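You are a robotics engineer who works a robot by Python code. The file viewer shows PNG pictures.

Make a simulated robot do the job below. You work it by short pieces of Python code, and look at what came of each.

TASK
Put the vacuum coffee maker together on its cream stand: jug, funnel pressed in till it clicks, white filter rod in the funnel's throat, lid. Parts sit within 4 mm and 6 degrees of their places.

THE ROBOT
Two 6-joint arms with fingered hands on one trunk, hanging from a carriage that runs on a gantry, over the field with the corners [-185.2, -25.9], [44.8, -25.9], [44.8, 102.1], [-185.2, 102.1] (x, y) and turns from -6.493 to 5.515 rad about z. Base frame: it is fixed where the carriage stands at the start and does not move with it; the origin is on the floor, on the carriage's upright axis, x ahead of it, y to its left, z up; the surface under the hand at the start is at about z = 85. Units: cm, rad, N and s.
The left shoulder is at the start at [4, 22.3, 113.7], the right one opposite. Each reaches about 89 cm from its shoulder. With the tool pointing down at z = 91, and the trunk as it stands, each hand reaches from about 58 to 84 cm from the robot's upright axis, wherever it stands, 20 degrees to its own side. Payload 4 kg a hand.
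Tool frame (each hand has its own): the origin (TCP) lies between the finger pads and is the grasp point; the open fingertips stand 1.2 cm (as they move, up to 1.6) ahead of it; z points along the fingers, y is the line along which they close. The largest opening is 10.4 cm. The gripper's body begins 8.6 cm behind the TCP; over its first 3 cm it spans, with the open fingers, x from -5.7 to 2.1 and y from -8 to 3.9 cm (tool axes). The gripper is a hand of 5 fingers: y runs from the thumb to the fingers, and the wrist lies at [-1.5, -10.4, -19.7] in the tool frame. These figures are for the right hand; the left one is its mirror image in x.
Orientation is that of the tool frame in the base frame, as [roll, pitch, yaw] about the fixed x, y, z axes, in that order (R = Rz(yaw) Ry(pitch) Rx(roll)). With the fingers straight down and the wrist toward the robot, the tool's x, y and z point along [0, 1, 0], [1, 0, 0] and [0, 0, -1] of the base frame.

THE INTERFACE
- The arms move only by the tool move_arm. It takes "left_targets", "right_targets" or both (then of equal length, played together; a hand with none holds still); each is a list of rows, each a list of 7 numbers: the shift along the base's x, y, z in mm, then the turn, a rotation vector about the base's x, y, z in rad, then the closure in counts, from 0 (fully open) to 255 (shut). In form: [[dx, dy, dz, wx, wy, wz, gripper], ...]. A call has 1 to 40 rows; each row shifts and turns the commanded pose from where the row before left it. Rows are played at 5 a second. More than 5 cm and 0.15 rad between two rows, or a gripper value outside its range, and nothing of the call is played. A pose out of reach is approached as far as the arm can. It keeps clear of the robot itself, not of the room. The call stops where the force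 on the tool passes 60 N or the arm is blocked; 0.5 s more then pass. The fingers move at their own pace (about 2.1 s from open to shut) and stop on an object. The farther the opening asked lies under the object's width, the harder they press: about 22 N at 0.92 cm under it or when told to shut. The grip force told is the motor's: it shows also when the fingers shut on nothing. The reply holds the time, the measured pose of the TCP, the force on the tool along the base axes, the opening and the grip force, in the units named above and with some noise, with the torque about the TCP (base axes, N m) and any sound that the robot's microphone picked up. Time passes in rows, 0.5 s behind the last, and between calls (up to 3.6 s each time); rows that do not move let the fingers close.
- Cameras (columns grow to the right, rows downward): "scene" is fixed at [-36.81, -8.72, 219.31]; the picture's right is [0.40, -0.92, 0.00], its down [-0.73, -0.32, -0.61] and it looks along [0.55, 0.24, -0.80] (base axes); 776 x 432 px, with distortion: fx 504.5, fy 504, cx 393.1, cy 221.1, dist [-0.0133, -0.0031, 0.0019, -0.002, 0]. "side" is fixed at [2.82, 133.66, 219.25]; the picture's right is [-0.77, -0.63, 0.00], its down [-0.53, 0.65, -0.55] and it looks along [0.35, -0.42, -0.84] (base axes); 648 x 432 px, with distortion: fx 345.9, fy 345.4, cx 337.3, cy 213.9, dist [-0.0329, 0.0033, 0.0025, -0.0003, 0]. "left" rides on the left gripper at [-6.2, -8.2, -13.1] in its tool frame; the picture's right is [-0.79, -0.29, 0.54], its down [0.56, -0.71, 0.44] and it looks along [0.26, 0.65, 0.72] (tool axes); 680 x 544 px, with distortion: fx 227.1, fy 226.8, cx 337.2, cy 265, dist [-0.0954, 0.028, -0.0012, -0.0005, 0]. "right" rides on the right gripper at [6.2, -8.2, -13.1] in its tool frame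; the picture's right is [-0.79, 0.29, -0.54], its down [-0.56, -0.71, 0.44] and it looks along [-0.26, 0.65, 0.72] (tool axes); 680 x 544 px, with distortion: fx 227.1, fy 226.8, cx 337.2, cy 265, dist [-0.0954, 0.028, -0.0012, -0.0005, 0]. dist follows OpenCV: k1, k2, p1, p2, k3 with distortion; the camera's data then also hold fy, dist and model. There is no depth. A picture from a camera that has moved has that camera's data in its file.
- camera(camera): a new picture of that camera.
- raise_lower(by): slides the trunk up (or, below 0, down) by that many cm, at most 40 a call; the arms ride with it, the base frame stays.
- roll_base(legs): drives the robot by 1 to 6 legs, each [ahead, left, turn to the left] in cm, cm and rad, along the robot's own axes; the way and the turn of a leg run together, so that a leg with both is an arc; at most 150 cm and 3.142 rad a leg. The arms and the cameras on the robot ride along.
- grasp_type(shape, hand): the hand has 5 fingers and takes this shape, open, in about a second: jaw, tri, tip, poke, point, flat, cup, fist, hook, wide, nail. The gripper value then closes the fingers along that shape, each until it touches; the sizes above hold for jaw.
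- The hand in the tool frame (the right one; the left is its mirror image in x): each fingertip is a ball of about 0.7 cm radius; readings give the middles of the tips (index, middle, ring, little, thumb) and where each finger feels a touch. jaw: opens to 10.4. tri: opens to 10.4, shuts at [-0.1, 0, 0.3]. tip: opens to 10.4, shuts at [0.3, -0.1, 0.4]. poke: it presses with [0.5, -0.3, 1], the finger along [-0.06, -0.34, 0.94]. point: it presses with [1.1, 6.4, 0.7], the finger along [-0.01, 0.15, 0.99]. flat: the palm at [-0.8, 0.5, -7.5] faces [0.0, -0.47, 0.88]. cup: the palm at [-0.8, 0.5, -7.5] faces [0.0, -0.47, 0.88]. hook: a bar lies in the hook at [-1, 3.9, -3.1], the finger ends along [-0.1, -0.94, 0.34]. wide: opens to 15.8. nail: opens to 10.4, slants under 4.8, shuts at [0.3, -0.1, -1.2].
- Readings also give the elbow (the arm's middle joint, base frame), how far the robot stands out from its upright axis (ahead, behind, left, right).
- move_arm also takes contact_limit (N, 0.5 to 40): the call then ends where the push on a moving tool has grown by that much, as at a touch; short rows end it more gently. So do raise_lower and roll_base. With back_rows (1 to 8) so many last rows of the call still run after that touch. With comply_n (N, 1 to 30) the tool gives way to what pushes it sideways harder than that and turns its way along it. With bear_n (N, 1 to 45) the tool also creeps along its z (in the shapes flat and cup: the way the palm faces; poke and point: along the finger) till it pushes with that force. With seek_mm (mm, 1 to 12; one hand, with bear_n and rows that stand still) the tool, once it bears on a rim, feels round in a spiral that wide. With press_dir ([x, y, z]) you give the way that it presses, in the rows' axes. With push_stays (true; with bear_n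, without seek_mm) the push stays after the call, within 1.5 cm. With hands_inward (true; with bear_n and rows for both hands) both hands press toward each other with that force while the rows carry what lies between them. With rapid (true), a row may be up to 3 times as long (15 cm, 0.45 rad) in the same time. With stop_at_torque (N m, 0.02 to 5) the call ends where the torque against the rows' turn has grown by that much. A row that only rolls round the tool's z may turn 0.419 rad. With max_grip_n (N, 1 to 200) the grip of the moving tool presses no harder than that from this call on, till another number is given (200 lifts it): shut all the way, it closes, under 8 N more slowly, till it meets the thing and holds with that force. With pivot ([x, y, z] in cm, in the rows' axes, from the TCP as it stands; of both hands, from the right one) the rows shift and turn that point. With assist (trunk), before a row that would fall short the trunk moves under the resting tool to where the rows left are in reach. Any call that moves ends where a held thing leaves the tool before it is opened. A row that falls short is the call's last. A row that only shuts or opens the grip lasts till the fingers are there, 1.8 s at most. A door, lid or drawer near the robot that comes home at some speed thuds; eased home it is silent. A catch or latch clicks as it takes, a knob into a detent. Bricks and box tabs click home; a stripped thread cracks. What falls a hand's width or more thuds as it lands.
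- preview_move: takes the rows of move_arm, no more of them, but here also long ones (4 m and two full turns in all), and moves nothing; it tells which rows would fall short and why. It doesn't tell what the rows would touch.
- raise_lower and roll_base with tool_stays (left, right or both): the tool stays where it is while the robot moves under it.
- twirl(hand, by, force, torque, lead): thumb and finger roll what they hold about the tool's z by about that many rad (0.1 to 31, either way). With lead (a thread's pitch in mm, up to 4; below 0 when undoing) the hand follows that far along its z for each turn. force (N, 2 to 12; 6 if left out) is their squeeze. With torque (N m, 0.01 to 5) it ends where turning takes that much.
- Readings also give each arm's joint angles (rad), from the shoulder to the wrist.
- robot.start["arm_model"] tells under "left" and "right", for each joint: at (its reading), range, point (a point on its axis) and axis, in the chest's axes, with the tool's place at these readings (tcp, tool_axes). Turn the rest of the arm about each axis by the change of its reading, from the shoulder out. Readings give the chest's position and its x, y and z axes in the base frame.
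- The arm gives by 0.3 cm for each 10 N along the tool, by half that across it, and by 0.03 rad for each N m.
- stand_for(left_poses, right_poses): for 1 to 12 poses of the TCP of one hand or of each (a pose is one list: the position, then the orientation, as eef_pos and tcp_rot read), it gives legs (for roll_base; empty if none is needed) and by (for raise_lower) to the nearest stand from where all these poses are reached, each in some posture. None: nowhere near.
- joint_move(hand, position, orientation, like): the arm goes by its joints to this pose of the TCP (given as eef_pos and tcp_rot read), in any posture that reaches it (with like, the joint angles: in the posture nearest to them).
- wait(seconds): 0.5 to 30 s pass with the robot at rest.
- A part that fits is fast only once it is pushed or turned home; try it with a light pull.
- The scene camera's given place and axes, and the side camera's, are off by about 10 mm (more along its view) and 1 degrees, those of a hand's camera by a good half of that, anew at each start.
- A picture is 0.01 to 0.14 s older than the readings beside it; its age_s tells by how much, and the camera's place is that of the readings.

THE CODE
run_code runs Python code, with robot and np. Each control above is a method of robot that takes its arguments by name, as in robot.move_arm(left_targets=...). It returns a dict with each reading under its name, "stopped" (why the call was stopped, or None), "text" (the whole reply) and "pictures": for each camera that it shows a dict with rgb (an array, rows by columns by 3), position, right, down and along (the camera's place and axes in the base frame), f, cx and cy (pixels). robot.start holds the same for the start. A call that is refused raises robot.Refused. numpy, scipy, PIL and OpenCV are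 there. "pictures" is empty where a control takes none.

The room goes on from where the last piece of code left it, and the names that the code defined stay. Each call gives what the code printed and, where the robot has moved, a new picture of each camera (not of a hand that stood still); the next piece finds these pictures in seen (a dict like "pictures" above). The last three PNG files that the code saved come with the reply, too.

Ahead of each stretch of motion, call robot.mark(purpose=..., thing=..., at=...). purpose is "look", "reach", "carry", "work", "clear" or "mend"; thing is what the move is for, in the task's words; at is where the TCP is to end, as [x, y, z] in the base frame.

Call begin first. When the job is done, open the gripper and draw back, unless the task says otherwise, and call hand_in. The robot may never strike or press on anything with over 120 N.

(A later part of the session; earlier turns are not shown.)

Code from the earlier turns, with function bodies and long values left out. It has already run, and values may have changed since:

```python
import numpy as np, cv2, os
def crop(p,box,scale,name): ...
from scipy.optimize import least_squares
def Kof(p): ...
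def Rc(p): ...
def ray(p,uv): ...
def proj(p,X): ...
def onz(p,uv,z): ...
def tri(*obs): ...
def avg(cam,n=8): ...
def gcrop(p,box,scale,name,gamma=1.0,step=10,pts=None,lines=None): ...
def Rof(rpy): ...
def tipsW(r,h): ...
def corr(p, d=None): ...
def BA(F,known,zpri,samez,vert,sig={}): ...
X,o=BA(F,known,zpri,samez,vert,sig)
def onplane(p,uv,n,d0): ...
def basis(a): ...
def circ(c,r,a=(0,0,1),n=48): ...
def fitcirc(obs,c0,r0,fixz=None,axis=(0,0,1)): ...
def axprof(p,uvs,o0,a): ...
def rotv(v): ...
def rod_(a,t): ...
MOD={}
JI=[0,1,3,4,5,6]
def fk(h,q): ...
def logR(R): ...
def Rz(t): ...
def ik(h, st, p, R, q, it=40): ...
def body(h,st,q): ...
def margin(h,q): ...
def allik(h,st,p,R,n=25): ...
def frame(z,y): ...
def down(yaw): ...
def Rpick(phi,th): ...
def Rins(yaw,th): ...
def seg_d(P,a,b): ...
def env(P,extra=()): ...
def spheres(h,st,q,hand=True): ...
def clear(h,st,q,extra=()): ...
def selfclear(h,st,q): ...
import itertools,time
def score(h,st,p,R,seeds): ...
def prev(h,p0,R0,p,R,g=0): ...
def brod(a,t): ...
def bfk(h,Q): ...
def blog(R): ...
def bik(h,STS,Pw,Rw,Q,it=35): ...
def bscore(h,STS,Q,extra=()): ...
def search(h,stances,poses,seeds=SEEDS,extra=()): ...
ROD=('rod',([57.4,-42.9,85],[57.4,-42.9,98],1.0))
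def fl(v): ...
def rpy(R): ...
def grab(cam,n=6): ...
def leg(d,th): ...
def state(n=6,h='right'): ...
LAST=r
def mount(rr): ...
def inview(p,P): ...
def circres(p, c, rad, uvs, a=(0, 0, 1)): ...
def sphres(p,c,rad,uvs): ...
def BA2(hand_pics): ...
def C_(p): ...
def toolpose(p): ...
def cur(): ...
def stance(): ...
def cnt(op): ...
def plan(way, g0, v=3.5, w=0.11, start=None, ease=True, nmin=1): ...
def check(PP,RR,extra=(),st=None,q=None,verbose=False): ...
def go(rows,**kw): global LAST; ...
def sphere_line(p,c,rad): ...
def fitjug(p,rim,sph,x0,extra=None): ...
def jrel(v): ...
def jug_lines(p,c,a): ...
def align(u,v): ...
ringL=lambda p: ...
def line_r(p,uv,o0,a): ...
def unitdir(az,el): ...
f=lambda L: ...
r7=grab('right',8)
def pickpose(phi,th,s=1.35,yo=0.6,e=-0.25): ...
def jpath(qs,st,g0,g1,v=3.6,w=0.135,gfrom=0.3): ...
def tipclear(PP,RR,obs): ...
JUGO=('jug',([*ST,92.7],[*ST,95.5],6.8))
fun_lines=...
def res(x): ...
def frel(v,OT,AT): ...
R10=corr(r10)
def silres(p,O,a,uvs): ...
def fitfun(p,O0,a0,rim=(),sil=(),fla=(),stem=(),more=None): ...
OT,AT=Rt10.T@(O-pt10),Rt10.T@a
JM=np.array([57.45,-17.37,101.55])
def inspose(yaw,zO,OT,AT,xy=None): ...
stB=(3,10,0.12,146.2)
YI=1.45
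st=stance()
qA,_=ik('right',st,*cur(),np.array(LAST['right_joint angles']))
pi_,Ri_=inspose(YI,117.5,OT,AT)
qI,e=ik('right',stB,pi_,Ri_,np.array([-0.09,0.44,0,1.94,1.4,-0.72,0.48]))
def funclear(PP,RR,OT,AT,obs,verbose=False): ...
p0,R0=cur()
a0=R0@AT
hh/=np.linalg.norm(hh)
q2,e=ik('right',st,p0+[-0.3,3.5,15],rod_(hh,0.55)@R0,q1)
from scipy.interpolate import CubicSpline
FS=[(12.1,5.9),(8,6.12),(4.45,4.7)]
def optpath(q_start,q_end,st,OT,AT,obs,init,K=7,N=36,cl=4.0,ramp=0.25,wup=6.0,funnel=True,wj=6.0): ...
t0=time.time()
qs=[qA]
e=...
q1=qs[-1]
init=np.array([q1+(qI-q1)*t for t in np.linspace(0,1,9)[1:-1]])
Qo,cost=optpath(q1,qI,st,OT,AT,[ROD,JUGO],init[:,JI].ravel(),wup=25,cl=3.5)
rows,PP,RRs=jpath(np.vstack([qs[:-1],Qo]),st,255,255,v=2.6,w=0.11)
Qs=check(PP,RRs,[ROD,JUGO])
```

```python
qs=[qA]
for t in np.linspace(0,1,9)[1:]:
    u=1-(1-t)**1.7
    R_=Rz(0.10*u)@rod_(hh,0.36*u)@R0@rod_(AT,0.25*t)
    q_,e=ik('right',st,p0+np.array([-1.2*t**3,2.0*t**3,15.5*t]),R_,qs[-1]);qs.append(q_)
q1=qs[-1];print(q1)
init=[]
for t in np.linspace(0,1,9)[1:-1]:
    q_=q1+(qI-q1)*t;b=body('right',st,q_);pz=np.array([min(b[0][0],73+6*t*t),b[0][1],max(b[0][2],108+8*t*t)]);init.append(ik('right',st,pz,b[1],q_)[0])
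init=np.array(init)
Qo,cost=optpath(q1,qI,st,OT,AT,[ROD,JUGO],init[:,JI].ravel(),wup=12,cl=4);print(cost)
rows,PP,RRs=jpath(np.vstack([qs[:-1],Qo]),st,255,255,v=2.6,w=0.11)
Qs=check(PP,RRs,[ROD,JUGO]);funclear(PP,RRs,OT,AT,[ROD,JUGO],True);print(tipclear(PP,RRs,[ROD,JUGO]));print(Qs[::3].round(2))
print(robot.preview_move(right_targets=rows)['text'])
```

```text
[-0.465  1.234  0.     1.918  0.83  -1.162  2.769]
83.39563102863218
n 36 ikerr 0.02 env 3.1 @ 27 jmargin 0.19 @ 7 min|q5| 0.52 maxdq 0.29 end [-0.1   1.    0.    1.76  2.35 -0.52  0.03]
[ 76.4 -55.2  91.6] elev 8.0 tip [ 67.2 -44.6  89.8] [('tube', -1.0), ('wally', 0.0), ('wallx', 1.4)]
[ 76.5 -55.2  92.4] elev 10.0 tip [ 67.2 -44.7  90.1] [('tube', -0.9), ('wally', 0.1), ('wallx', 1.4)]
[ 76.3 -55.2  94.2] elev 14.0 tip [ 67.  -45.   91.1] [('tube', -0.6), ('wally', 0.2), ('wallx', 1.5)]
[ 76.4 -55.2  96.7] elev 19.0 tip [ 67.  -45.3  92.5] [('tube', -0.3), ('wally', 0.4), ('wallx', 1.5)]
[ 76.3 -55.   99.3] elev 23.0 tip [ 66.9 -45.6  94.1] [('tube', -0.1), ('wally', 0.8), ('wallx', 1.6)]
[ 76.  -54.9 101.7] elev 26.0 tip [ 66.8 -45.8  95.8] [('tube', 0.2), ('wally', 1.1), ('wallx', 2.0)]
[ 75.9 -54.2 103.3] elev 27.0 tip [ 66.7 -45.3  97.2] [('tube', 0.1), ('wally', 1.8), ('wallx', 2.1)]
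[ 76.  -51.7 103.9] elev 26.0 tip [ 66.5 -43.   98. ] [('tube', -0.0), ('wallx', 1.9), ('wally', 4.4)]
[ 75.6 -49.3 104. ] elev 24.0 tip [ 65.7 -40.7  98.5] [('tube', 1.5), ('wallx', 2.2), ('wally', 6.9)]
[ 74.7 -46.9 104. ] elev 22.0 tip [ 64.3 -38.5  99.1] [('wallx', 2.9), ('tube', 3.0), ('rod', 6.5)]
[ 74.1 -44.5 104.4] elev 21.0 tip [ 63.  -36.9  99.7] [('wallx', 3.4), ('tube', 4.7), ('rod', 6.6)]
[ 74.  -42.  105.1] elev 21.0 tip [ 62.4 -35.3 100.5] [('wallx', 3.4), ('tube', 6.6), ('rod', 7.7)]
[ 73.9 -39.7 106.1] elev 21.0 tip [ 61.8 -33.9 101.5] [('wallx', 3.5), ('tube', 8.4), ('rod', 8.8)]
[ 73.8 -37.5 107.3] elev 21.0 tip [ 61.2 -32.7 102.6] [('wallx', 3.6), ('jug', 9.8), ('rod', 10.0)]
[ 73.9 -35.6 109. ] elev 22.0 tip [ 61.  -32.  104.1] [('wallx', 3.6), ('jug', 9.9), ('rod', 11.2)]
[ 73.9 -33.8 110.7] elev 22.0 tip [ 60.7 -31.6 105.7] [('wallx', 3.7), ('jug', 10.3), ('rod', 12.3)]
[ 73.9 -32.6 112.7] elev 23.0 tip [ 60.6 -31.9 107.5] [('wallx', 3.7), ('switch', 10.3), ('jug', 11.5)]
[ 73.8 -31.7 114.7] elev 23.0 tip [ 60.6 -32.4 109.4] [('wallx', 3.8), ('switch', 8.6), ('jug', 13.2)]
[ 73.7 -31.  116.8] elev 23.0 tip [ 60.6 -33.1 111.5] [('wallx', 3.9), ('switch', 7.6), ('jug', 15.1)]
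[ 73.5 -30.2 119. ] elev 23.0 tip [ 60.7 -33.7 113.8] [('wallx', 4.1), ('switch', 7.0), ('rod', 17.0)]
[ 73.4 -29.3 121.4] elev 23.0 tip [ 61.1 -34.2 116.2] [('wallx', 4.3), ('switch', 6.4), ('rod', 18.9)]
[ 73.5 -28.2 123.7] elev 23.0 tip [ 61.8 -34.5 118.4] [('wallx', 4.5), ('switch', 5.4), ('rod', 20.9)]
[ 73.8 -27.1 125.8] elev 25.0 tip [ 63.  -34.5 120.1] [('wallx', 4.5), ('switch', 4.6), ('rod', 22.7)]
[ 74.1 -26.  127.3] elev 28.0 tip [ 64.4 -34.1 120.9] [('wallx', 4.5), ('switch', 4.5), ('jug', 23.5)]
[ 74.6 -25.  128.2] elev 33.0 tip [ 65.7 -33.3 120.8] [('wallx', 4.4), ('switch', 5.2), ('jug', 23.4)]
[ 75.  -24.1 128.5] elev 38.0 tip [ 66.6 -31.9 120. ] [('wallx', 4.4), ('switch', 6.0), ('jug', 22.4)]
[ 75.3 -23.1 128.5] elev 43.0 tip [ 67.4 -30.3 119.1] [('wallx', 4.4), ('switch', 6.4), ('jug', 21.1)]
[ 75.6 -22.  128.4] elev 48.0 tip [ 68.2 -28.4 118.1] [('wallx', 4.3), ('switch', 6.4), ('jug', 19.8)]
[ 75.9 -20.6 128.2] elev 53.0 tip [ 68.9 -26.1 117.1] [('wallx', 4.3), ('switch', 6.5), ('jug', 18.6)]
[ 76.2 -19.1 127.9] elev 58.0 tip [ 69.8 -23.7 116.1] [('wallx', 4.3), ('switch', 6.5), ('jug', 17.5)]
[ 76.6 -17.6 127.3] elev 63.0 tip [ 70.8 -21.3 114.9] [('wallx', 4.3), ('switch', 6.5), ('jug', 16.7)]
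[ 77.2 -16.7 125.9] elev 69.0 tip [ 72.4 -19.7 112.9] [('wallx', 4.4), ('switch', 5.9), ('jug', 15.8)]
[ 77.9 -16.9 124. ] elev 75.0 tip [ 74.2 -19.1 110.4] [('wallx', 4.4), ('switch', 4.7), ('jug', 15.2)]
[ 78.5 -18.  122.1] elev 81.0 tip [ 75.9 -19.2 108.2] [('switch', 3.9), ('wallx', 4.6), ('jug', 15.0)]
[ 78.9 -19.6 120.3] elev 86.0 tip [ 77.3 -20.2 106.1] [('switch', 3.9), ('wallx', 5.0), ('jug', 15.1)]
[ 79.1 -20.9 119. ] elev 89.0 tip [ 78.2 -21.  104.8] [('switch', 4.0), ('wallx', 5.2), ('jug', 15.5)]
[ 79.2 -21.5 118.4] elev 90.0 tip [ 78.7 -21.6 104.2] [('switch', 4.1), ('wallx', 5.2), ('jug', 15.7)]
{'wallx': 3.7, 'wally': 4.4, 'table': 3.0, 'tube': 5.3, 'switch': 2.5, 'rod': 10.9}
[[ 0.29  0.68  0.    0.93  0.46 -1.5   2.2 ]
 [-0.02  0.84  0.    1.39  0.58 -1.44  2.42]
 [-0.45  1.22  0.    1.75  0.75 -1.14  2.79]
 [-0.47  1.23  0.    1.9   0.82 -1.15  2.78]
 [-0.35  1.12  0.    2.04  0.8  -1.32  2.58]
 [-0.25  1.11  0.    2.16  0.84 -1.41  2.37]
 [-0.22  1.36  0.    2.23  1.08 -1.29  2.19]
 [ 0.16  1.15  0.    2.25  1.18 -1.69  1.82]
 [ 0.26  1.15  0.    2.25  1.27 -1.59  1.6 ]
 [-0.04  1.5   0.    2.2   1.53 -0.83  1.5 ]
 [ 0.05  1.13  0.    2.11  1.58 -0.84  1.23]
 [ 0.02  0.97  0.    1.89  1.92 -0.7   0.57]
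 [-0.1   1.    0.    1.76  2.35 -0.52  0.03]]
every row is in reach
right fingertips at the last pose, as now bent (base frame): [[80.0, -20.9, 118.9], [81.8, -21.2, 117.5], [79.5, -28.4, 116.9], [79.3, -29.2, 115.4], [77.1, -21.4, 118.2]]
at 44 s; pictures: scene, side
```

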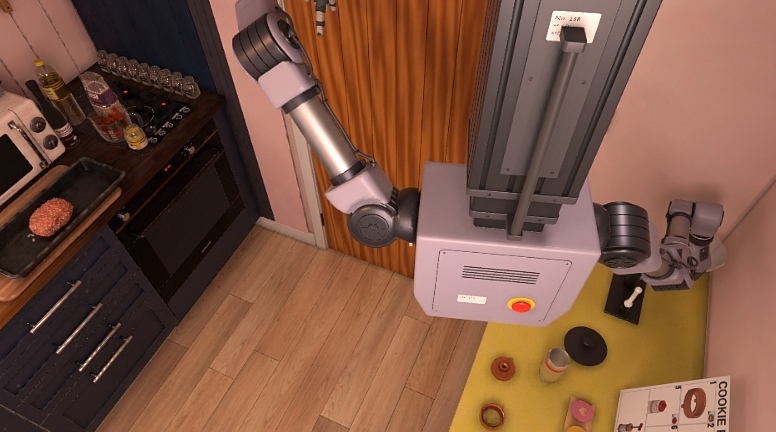

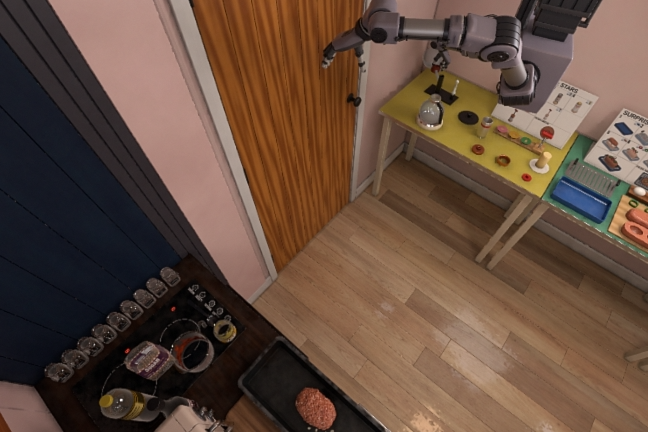

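```python
qs=[qA]
for t in np.linspace(0,1,9)[1:]:
    u=1-(1-t)**3
    R_=Rz(0.10*u)@rod_(hh,0.15*u)@R0
    q_,e=ik('right',st,p0+np.array([-0.3*u-1.0*t**4,1.2*t**4,12.5*t]),R_,qs[-1],100);qs.append(q_)
q1=qs[-1];print(q1,e)
init=np.array([q1+(qI-q1)*t for t in np.linspace(0,1,9)[1:-1]]);init[:,3]+=0.1
Qo,cost=optpath(q1,qI,st,OT,AT,[ROD,JUGO],init[:,JI].ravel(),wup=3,cl=4);print(cost)
rows,PP,RRs=jpath(np.vstack([qs[:-1],Qo]),st,255,255,v=2.6,w=0.115)
Qs=check(PP,RRs,[ROD,JUGO]);funclear(PP,RRs,OT,AT,[ROD,JUGO],True);print(tipclear(PP,RRs,[ROD,JUGO]));print(Qs[::3].round(2))
print(robot.preview_move(right_targets=rows)['text'])
```

```text
[-0.102  1.015  0.     1.637  0.734 -1.632  2.537] 0.0012599378407101309
12.335429246389584
n 30 ikerr 0.0 env 5.0 @ 15 jmargin 0.38 @ 6 min|q5| 0.52 maxdq 0.15 end [-0.1   1.    0.    1.76  2.35 -0.52  0.03]
[ 76.4 -55.2  91.6] elev 8.0 tip [ 67.2 -44.6  89.8] [('tube', -1.0), ('wally', 0.0), ('wallx', 1.4)]
[ 76.3 -55.2  92.5] elev 10.0 tip [ 66.9 -44.8  90.3] [('tube', -0.8), ('wally', 0.1), ('wallx', 1.5)]
[ 76.2 -55.2  94.3] elev 13.0 tip [ 66.6 -45.2  91.4] [('tube', -0.4), ('wally', 0.3), ('wallx', 1.5)]
[ 76.1 -55.2  96.8] elev 15.0 tip [ 66.3 -45.5  93.3] [('tube', 0.0), ('wally', 0.5), ('wallx', 1.5)]
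[ 76.  -55.1  99.3] elev 17.0 tip [ 66.1 -45.6  95.5] [('tube', 0.2), ('wally', 0.7), ('wallx', 1.7)]
[ 75.7 -54.7 101.8] elev 17.0 tip [ 65.7 -45.3  97.9] [('tube', 0.9), ('wally', 1.1), ('wallx', 2.0)]
[ 75.1 -54.1 104.1] elev 17.0 tip [ 65.2 -44.6 100.2] [('wally', 1.8), ('wallx', 2.5), ('tube', 2.6)]
[ 74.7 -52.1 104.4] elev 16.0 tip [ 63.7 -43.7 100.7] [('wallx', 2.7), ('tube', 3.6), ('wally', 4.3)]
[ 74.1 -50.  104.6] elev 15.0 tip [ 62.4 -42.8 101.2] [('wallx', 3.1), ('tube', 4.3), ('rod', 4.5)]
[ 73.7 -47.9 104.8] elev 14.0 tip [ 61.2 -41.9 101.6] [('wallx', 3.5), ('rod', 3.8), ('tube', 4.8)]
[ 73.5 -45.9 105. ] elev 14.0 tip [ 60.5 -41.1 101.9] [('rod', 3.7), ('wallx', 3.8), ('tube', 5.4)]
[ 73.5 -43.9 105.2] elev 14.0 tip [ 60.  -40.3 102.2] [('rod', 3.9), ('wallx', 4.0), ('tube', 6.0)]
[ 73.4 -42.  105.3] elev 14.0 tip [ 59.7 -39.6 102.3] [('rod', 4.2), ('wallx', 4.2), ('tube', 6.4)]
[ 73.4 -40.3 105.4] elev 14.0 tip [ 59.6 -39.  102.3] [('wallx', 4.4), ('rod', 4.5), ('tube', 6.9)]
[ 73.3 -38.7 105.4] elev 15.0 tip [ 59.5 -38.4 102.1] [('wallx', 4.5), ('rod', 4.7), ('tube', 7.4)]
[ 73.3 -37.2 105.4] elev 17.0 tip [ 59.5 -37.9 101.8] [('wallx', 4.5), ('rod', 4.9), ('tube', 7.6)]
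[ 73.3 -35.7 105.6] elev 19.0 tip [ 59.8 -37.4 101.4] [('wallx', 4.4), ('rod', 5.2), ('tube', 7.9)]
[ 73.3 -34.4 105.9] elev 22.0 tip [ 60.1 -36.9 101. ] [('wallx', 4.4), ('rod', 5.7), ('tube', 8.2)]
[ 73.3 -33.1 106.3] elev 26.0 tip [ 60.7 -36.3 100.6] [('wallx', 4.3), ('rod', 6.3), ('tube', 8.4)]
[ 73.5 -31.9 106.8] elev 30.0 tip [ 61.4 -35.6 100.1] [('wallx', 4.3), ('rod', 7.1), ('tube', 8.5)]
[ 73.7 -30.7 107.4] elev 35.0 tip [ 62.4 -34.7  99.7] [('wallx', 4.4), ('rod', 8.2), ('tube', 8.5)]
[ 74.  -29.6 108.2] elev 40.0 tip [ 63.5 -33.7  99.4] [('wallx', 4.4), ('tube', 8.8), ('rod', 9.6)]
[ 74.4 -28.5 109. ] elev 46.0 tip [ 64.9 -32.5  99.2] [('wallx', 4.4), ('tube', 9.5), ('jug', 9.6)]
[ 75.  -27.5 110. ] elev 52.0 tip [ 66.5 -31.2  99.2] [('wallx', 4.3), ('switch', 8.7), ('jug', 9.3)]
[ 75.6 -26.5 111.2] elev 58.0 tip [ 68.3 -29.8  99.4] [('wallx', 4.3), ('switch', 6.9), ('jug', 9.3)]
[ 76.3 -25.5 112.4] elev 64.0 tip [ 70.2 -28.2  99.8] [('wallx', 4.4), ('switch', 5.3), ('jug', 9.7)]
[ 77.1 -24.6 113.8] elev 71.0 tip [ 72.2 -26.6 100.5] [('switch', 4.3), ('wallx', 4.5), ('jug', 10.5)]
[ 77.8 -23.5 115.2] elev 77.0 tip [ 74.3 -25.  101.5] [('switch', 3.9), ('wallx', 4.7), ('jug', 11.8)]
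[ 78.5 -22.5 116.7] elev 83.0 tip [ 76.4 -23.3 102.7] [('switch', 4.4), ('wallx', 5.0), ('jug', 13.5)]
[ 79.  -21.8 117.9] elev 88.0 tip [ 77.9 -22.1 103.7] [('switch', 4.1), ('wallx', 5.2), ('jug', 14.9)]
[ 79.2 -21.5 118.4] elev 90.0 tip [ 78.7 -21.6 104.2] [('switch', 4.1), ('wallx', 5.2), ('jug', 15.7)]
{'wallx': 3.7, 'wally': 4.4, 'table': 3.0, 'tube': 5.6, 'switch': 4.3}
[[ 0.29  0.68  0.    0.93  0.46 -1.5   2.2 ]
 [ 0.07  0.79  0.    1.32  0.52 -1.55  2.33]
 [-0.1   1.01  0.    1.64  0.73 -1.63  2.54]
 [-0.22  1.08  0.    1.83  0.83 -1.55  2.39]
 [-0.26  1.12  0.    1.91  0.95 -1.4   2.18]
 [-0.27  1.13  0.    1.91  1.11 -1.22  1.89]
 [-0.26  1.13  0.    1.88  1.31 -1.04  1.56]
 [-0.25  1.12  0.    1.85  1.55 -0.87  1.18]
 [-0.21  1.09  0.    1.81  1.82 -0.72  0.78]
 [-0.15  1.05  0.    1.77  2.12 -0.59  0.34]
 [-0.1   1.    0.    1.76  2.35 -0.52  0.03]]
every row is in reach
right fingertips at the last pose, as now bent (base frame): [[80.0, -20.9, 118.9], [81.8, -21.2, 117.5], [79.5, -28.4, 116.9], [79.3, -29.2, 115.4], [77.1, -21.4, 118.2]]
at 44 s; pictures: scene, side
```

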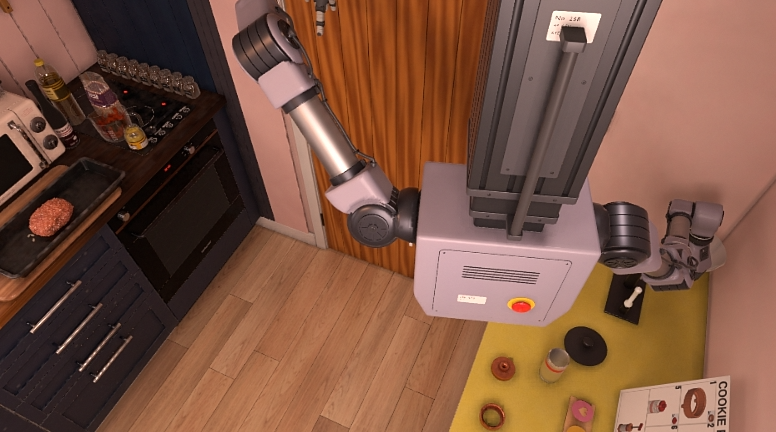

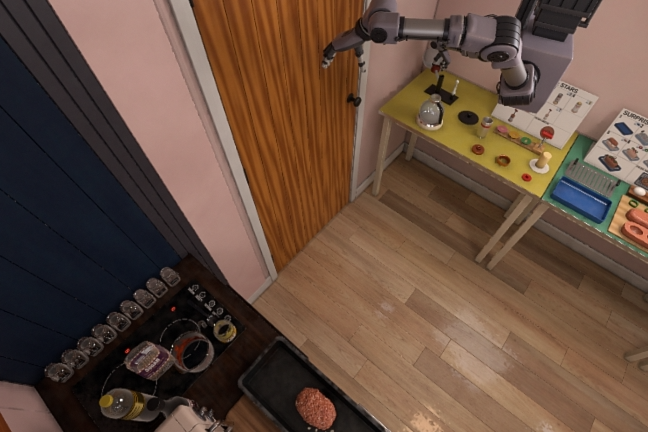

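```python
robot.mark(purpose='carry',thing='funnel',at=fl(inspose(YI,101.8,OT,AT)[0]))
r=go(rows)
r11=grab('right',6);R11=corr(r11);pt11,Rt11=toolpose(r11);sd11=grab('side',8);SD11=corr(sd11)
O,a=pt11+Rt11@OT,Rt11@AT;print(O,a)
SEL=((0,2.95),(12.1,5.9),(-13.3,0.82))
gcrop(R11,(60,90,520,480),2.6,'a.png',0.6,step=20,lines=fun_lines(R11,O,a,sel=SEL))
gcrop(SD11,(385,0,470,135),8,'b.png',0.7,step=10,lines=fun_lines(SD11,O,a,sel=SEL))
```

```text
t: 50.7
right_eef_pos: [79.32, -21.45, 118.37]
right_tcp_rot: [2.808, -1.38, 1.958]
right_wrist_force: [0.2, -0.4, -2.3]
right_ft_torque: [-0.03, 0.01, -0.03]
right_opening: 2.16
right_grip_force: 22.6
right_fingertips: [[0.62, 0.65, 0.43], [-1.02, 2.3, 0.35], [-2.7, -0.39, -6.62], [-4.36, -0.69, -7.13], [0.02, -2.08, 0.2]]
right_touch: [[0.84, 0.45, -0.11], [-0.99, 1.91, 0.21], -, -, [-0.01, -1.89, -0.04]]
right_joint angles: [-0.098, 1.0, 0.0, 1.759, 2.337, -0.518, 0.038]
right joints allow a turn about the tool's z of: [0.0, -1.745]
chest position: [20.12, -4.62, 146.21]
[ 78.704 -21.552 117.417] [ 0.008 -0.003  1.   ]
at 51 s; pictures: scene, right, side, a.png, b.png
```

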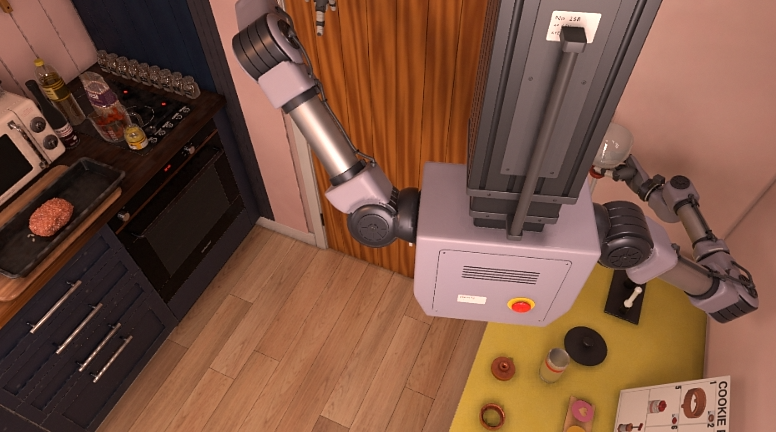

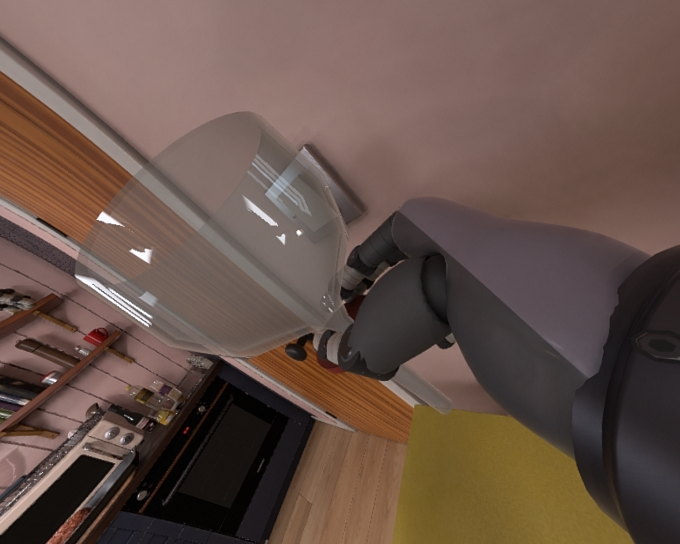

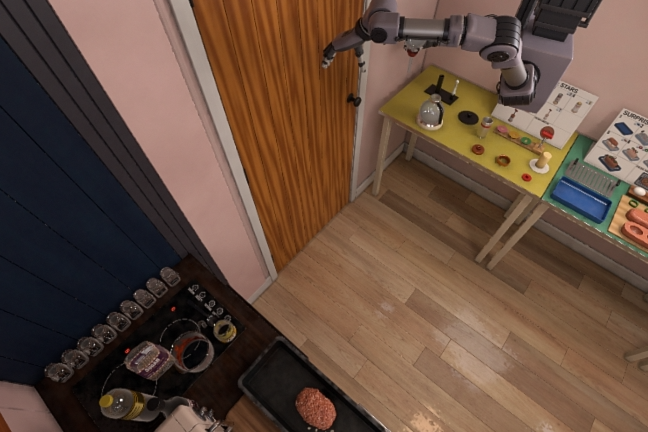

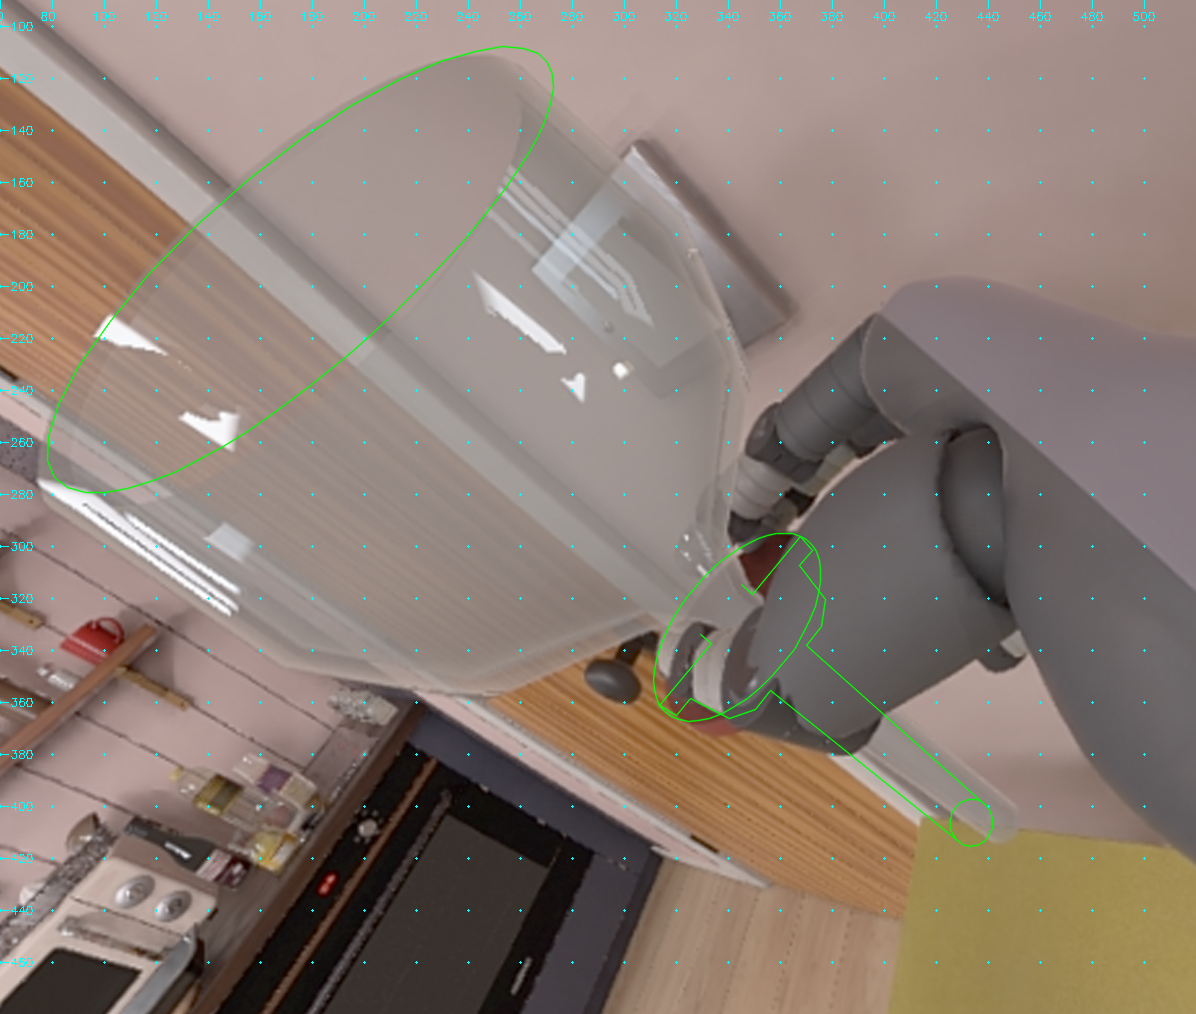

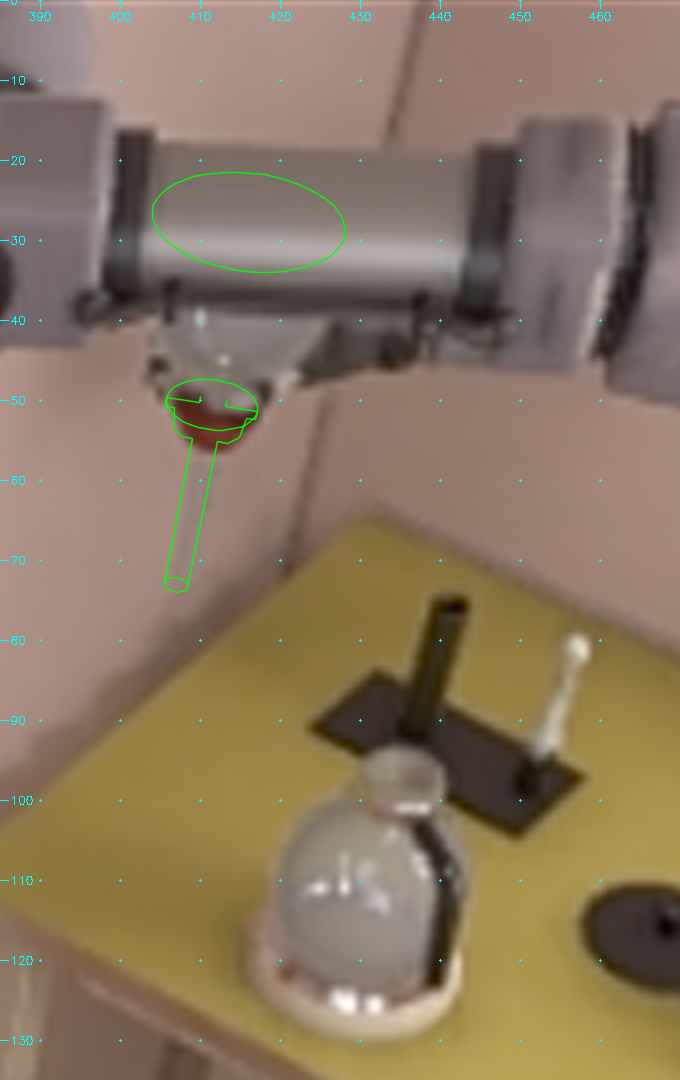

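```python
st=stance();d=Rz(-st[2])[:2,:2]@(np.array(stB[:2])-st[:2])
r=robot.roll_base(legs=[leg(d,stB[2]-st[2])]);LAST=r;print(r['stopped'],r['right_eef_pos'],r['right_tcp_rot'],stance(),r['right_wrist_force'],r['right_grip_force'])
r12=grab('right',10);R12=corr(r12);pt12,Rt12=toolpose(r12);sd12=grab('side',12);SD12=corr(sd12);sc12=grab('scene',12);SC12=corr(sc12)
O,a=pt12+Rt12@OT,Rt12@AT;print(O,a)
JL=lambda p:[proj(p,circ(JM,2.88))]
gcrop(R12,(60,90,370,380),3.8,'a.png',0.8,step=10)
gcrop(R12,(370,340,560,510),6,'b.png',0.7,step=10,lines=JL(R12))
gcrop(SD12,(405,30,480,135),10,'c.png',0.7,step=5,lines=fun_lines(SD12,O,a,sel=SEL)+JL(SD12))
```

```text
None [57.89, -17.73, 118.5] [2.811, -1.378, 1.769] (2.72, 9.86, 0.1175702659188938, 146.17) [-0.4, 0.4, -2.2] 22.1
[ 57.292 -17.636 117.421] [ 0.005 -0.004  1.   ]
at 53 s; pictures: scene, right, left, side, a.png, b.png, c.png
```

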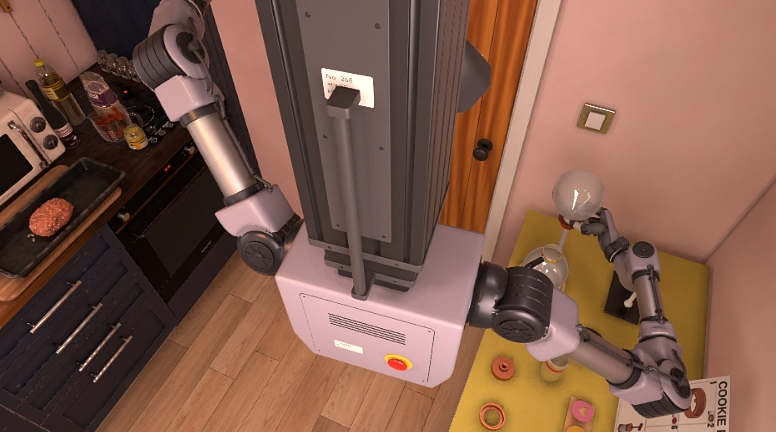

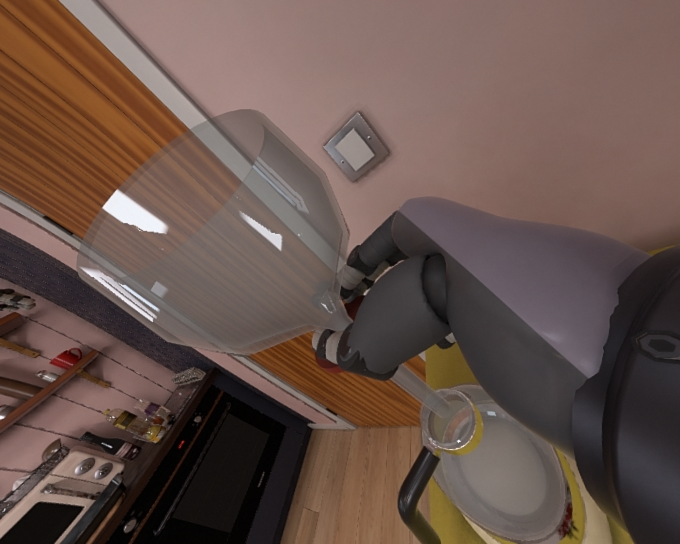

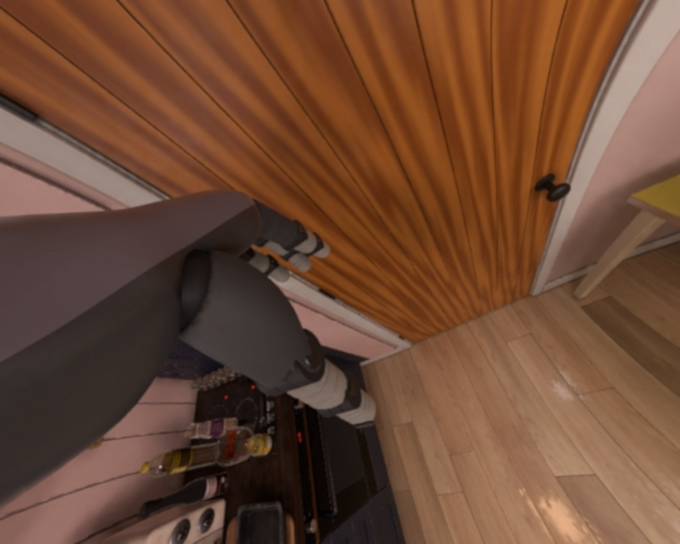

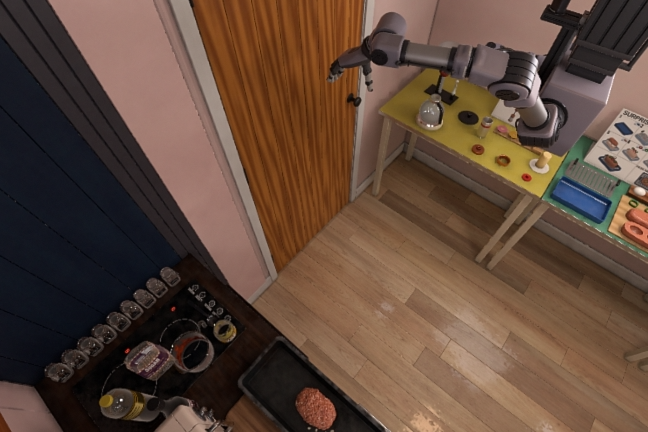

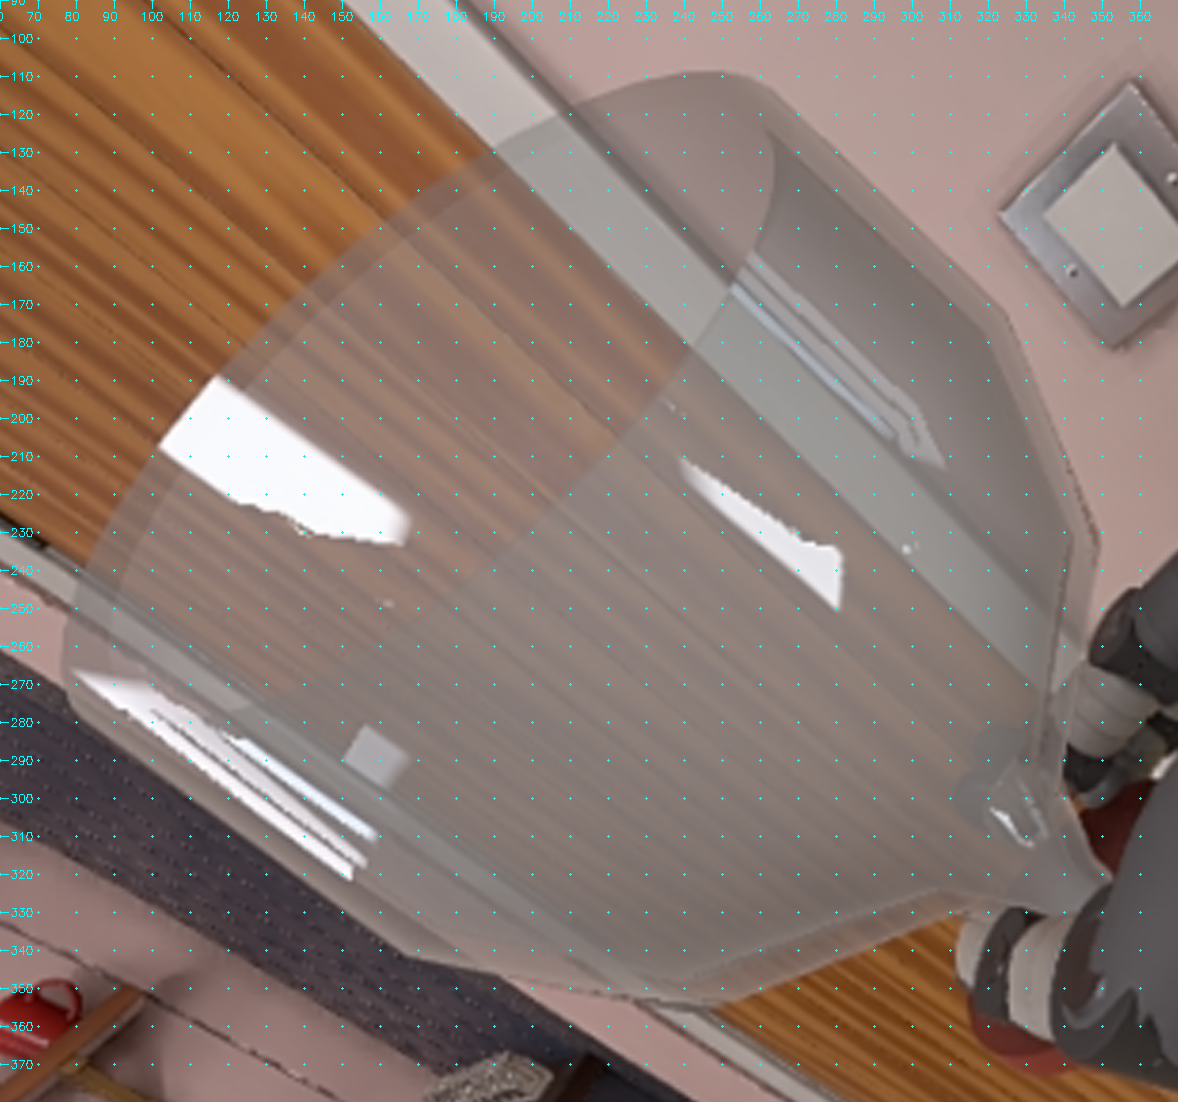

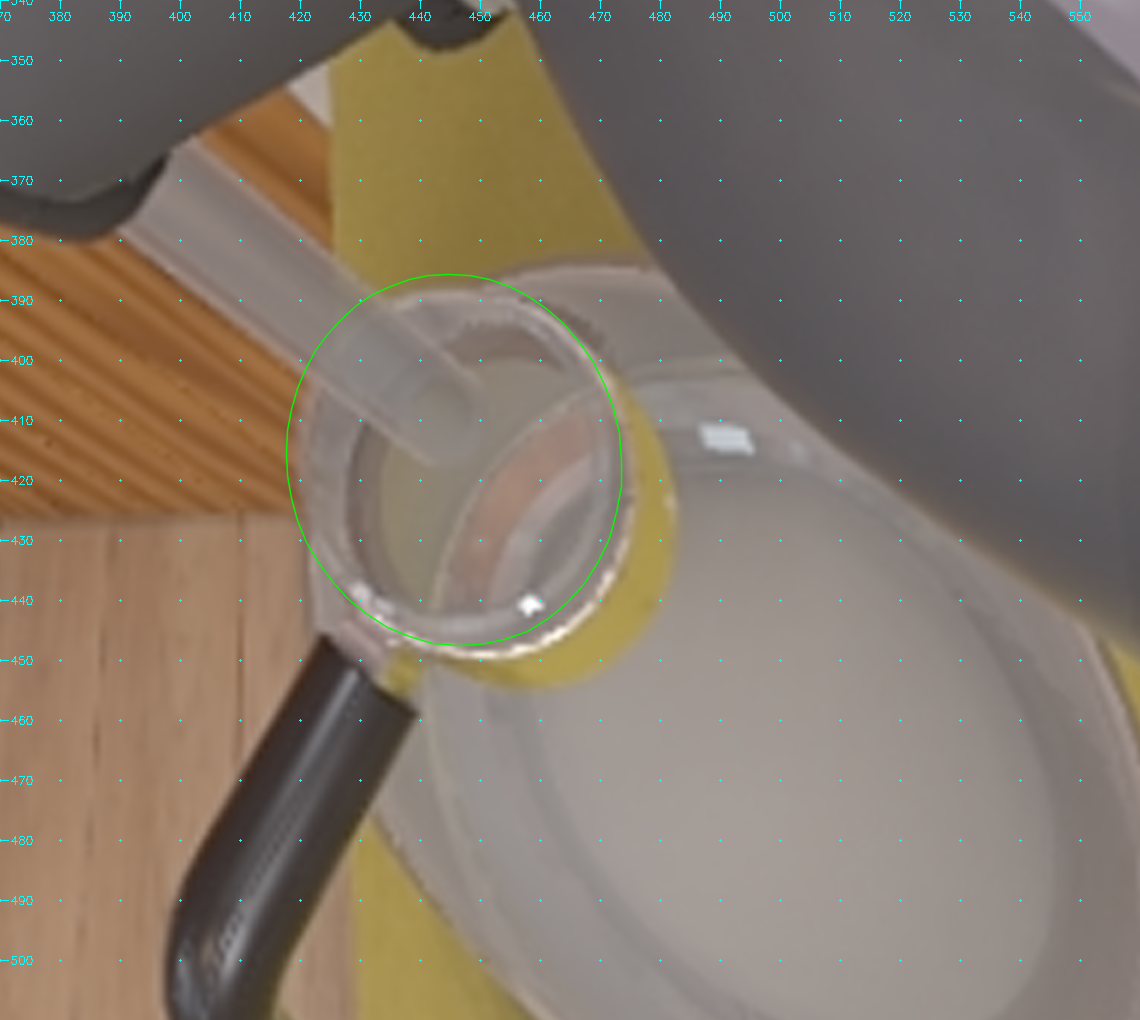

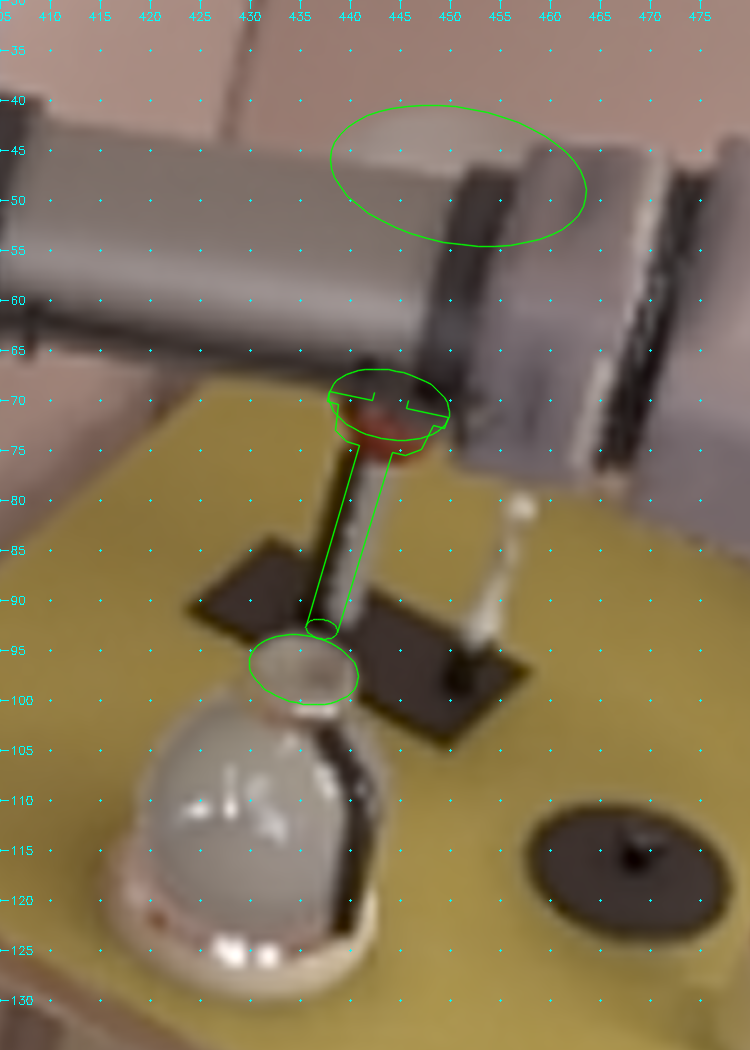

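```python
O,a,e=fitfun(R12,O,a,rim=[(76,262),(81,240),(101.5,207),(116.5,188.5),(150,156),(190,129),(215,116),(246,108.3),(263,136),(252,166),(222,205),(190,237)],sil=[(290,138),(325,172),(340,210),(349,236),(342,278),(120,307),(166,341),(210,350),(245,355.5),(285,342)],fla=[(360,295.5)],stem=[(404,362.5),(425,380.5),(440,394),(391,379.5),(418,400),(440,416.3)],
   more=lambda O,a:[line_r(SD12,(439.6,91.3),O,a)*2,line_r(SD12,(442.8,77.5),O,a)*2])
print(O,a,np.degrees(np.arccos(a[2])),e,'tip',O-13.3*a)
OT,AT=Rt12.T@(O-pt12),Rt12.T@a;print(OT,AT)
R7=C_(r7)
mo=[(R12,[(420,418),(424,402),(448,387.5),(463,393),(473,405),(476,421),(471,438),(461,447),(449,450.3),(436,447),(424,435)]),(R7,[(243.7,328),(247,313),(258,303),(274,299),(291,303),(303,315),(306.5,332),(301,349),(290,359),(275,361.5),(258,355),(247,343)])]
print(fitcirc(mo,JM,2.88),fitcirc(mo[:1],JM,2.88,fixz=101.5),fitcirc(mo[1:],JM,2.88,fixz=101.5))
gcrop(SC12,(515,165,625,300),8,'a.png',0.8,step=5,lines=fun_lines(SC12,O,a,sel=SEL)+JL(SC12))
gcrop(R12,(60,90,520,480),2.6,'b.png',0.7,step=20,lines=fun_lines(R12,O,a,sel=SEL))
```

```text
[ 57.179 -17.908 117.435] [0.012 0.048 0.999] 2.8107091374107607 [ 0.2 -0.5  0.1 -0.  -0.1  1.   0.4 -0.6  2.4 -0.1 -0.2 -0.8  1.6  1.3  1.  -0.3 -3.6  0.3  0.5  0.6  0.2 -2.3 -0.7  0.5  0.2 -0.5 -0.   0.  -0.2 -1.  -0.4] tip [ 57.02  -18.54  104.151]
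[-0.915 -0.701 -0.165] [ 0.989  0.069 -0.133]
(array([ 57.53, -17.29, 100.92,   2.97]), np.float64(0.57)) (array([ 57.25, -17.56, 101.5 ,   2.86]), np.float64(0.33)) (array([ 57.36, -17.41, 101.5 ,   2.9 ]), np.float64(0.47))
at 53 s; pictures: a.png, b.png
```

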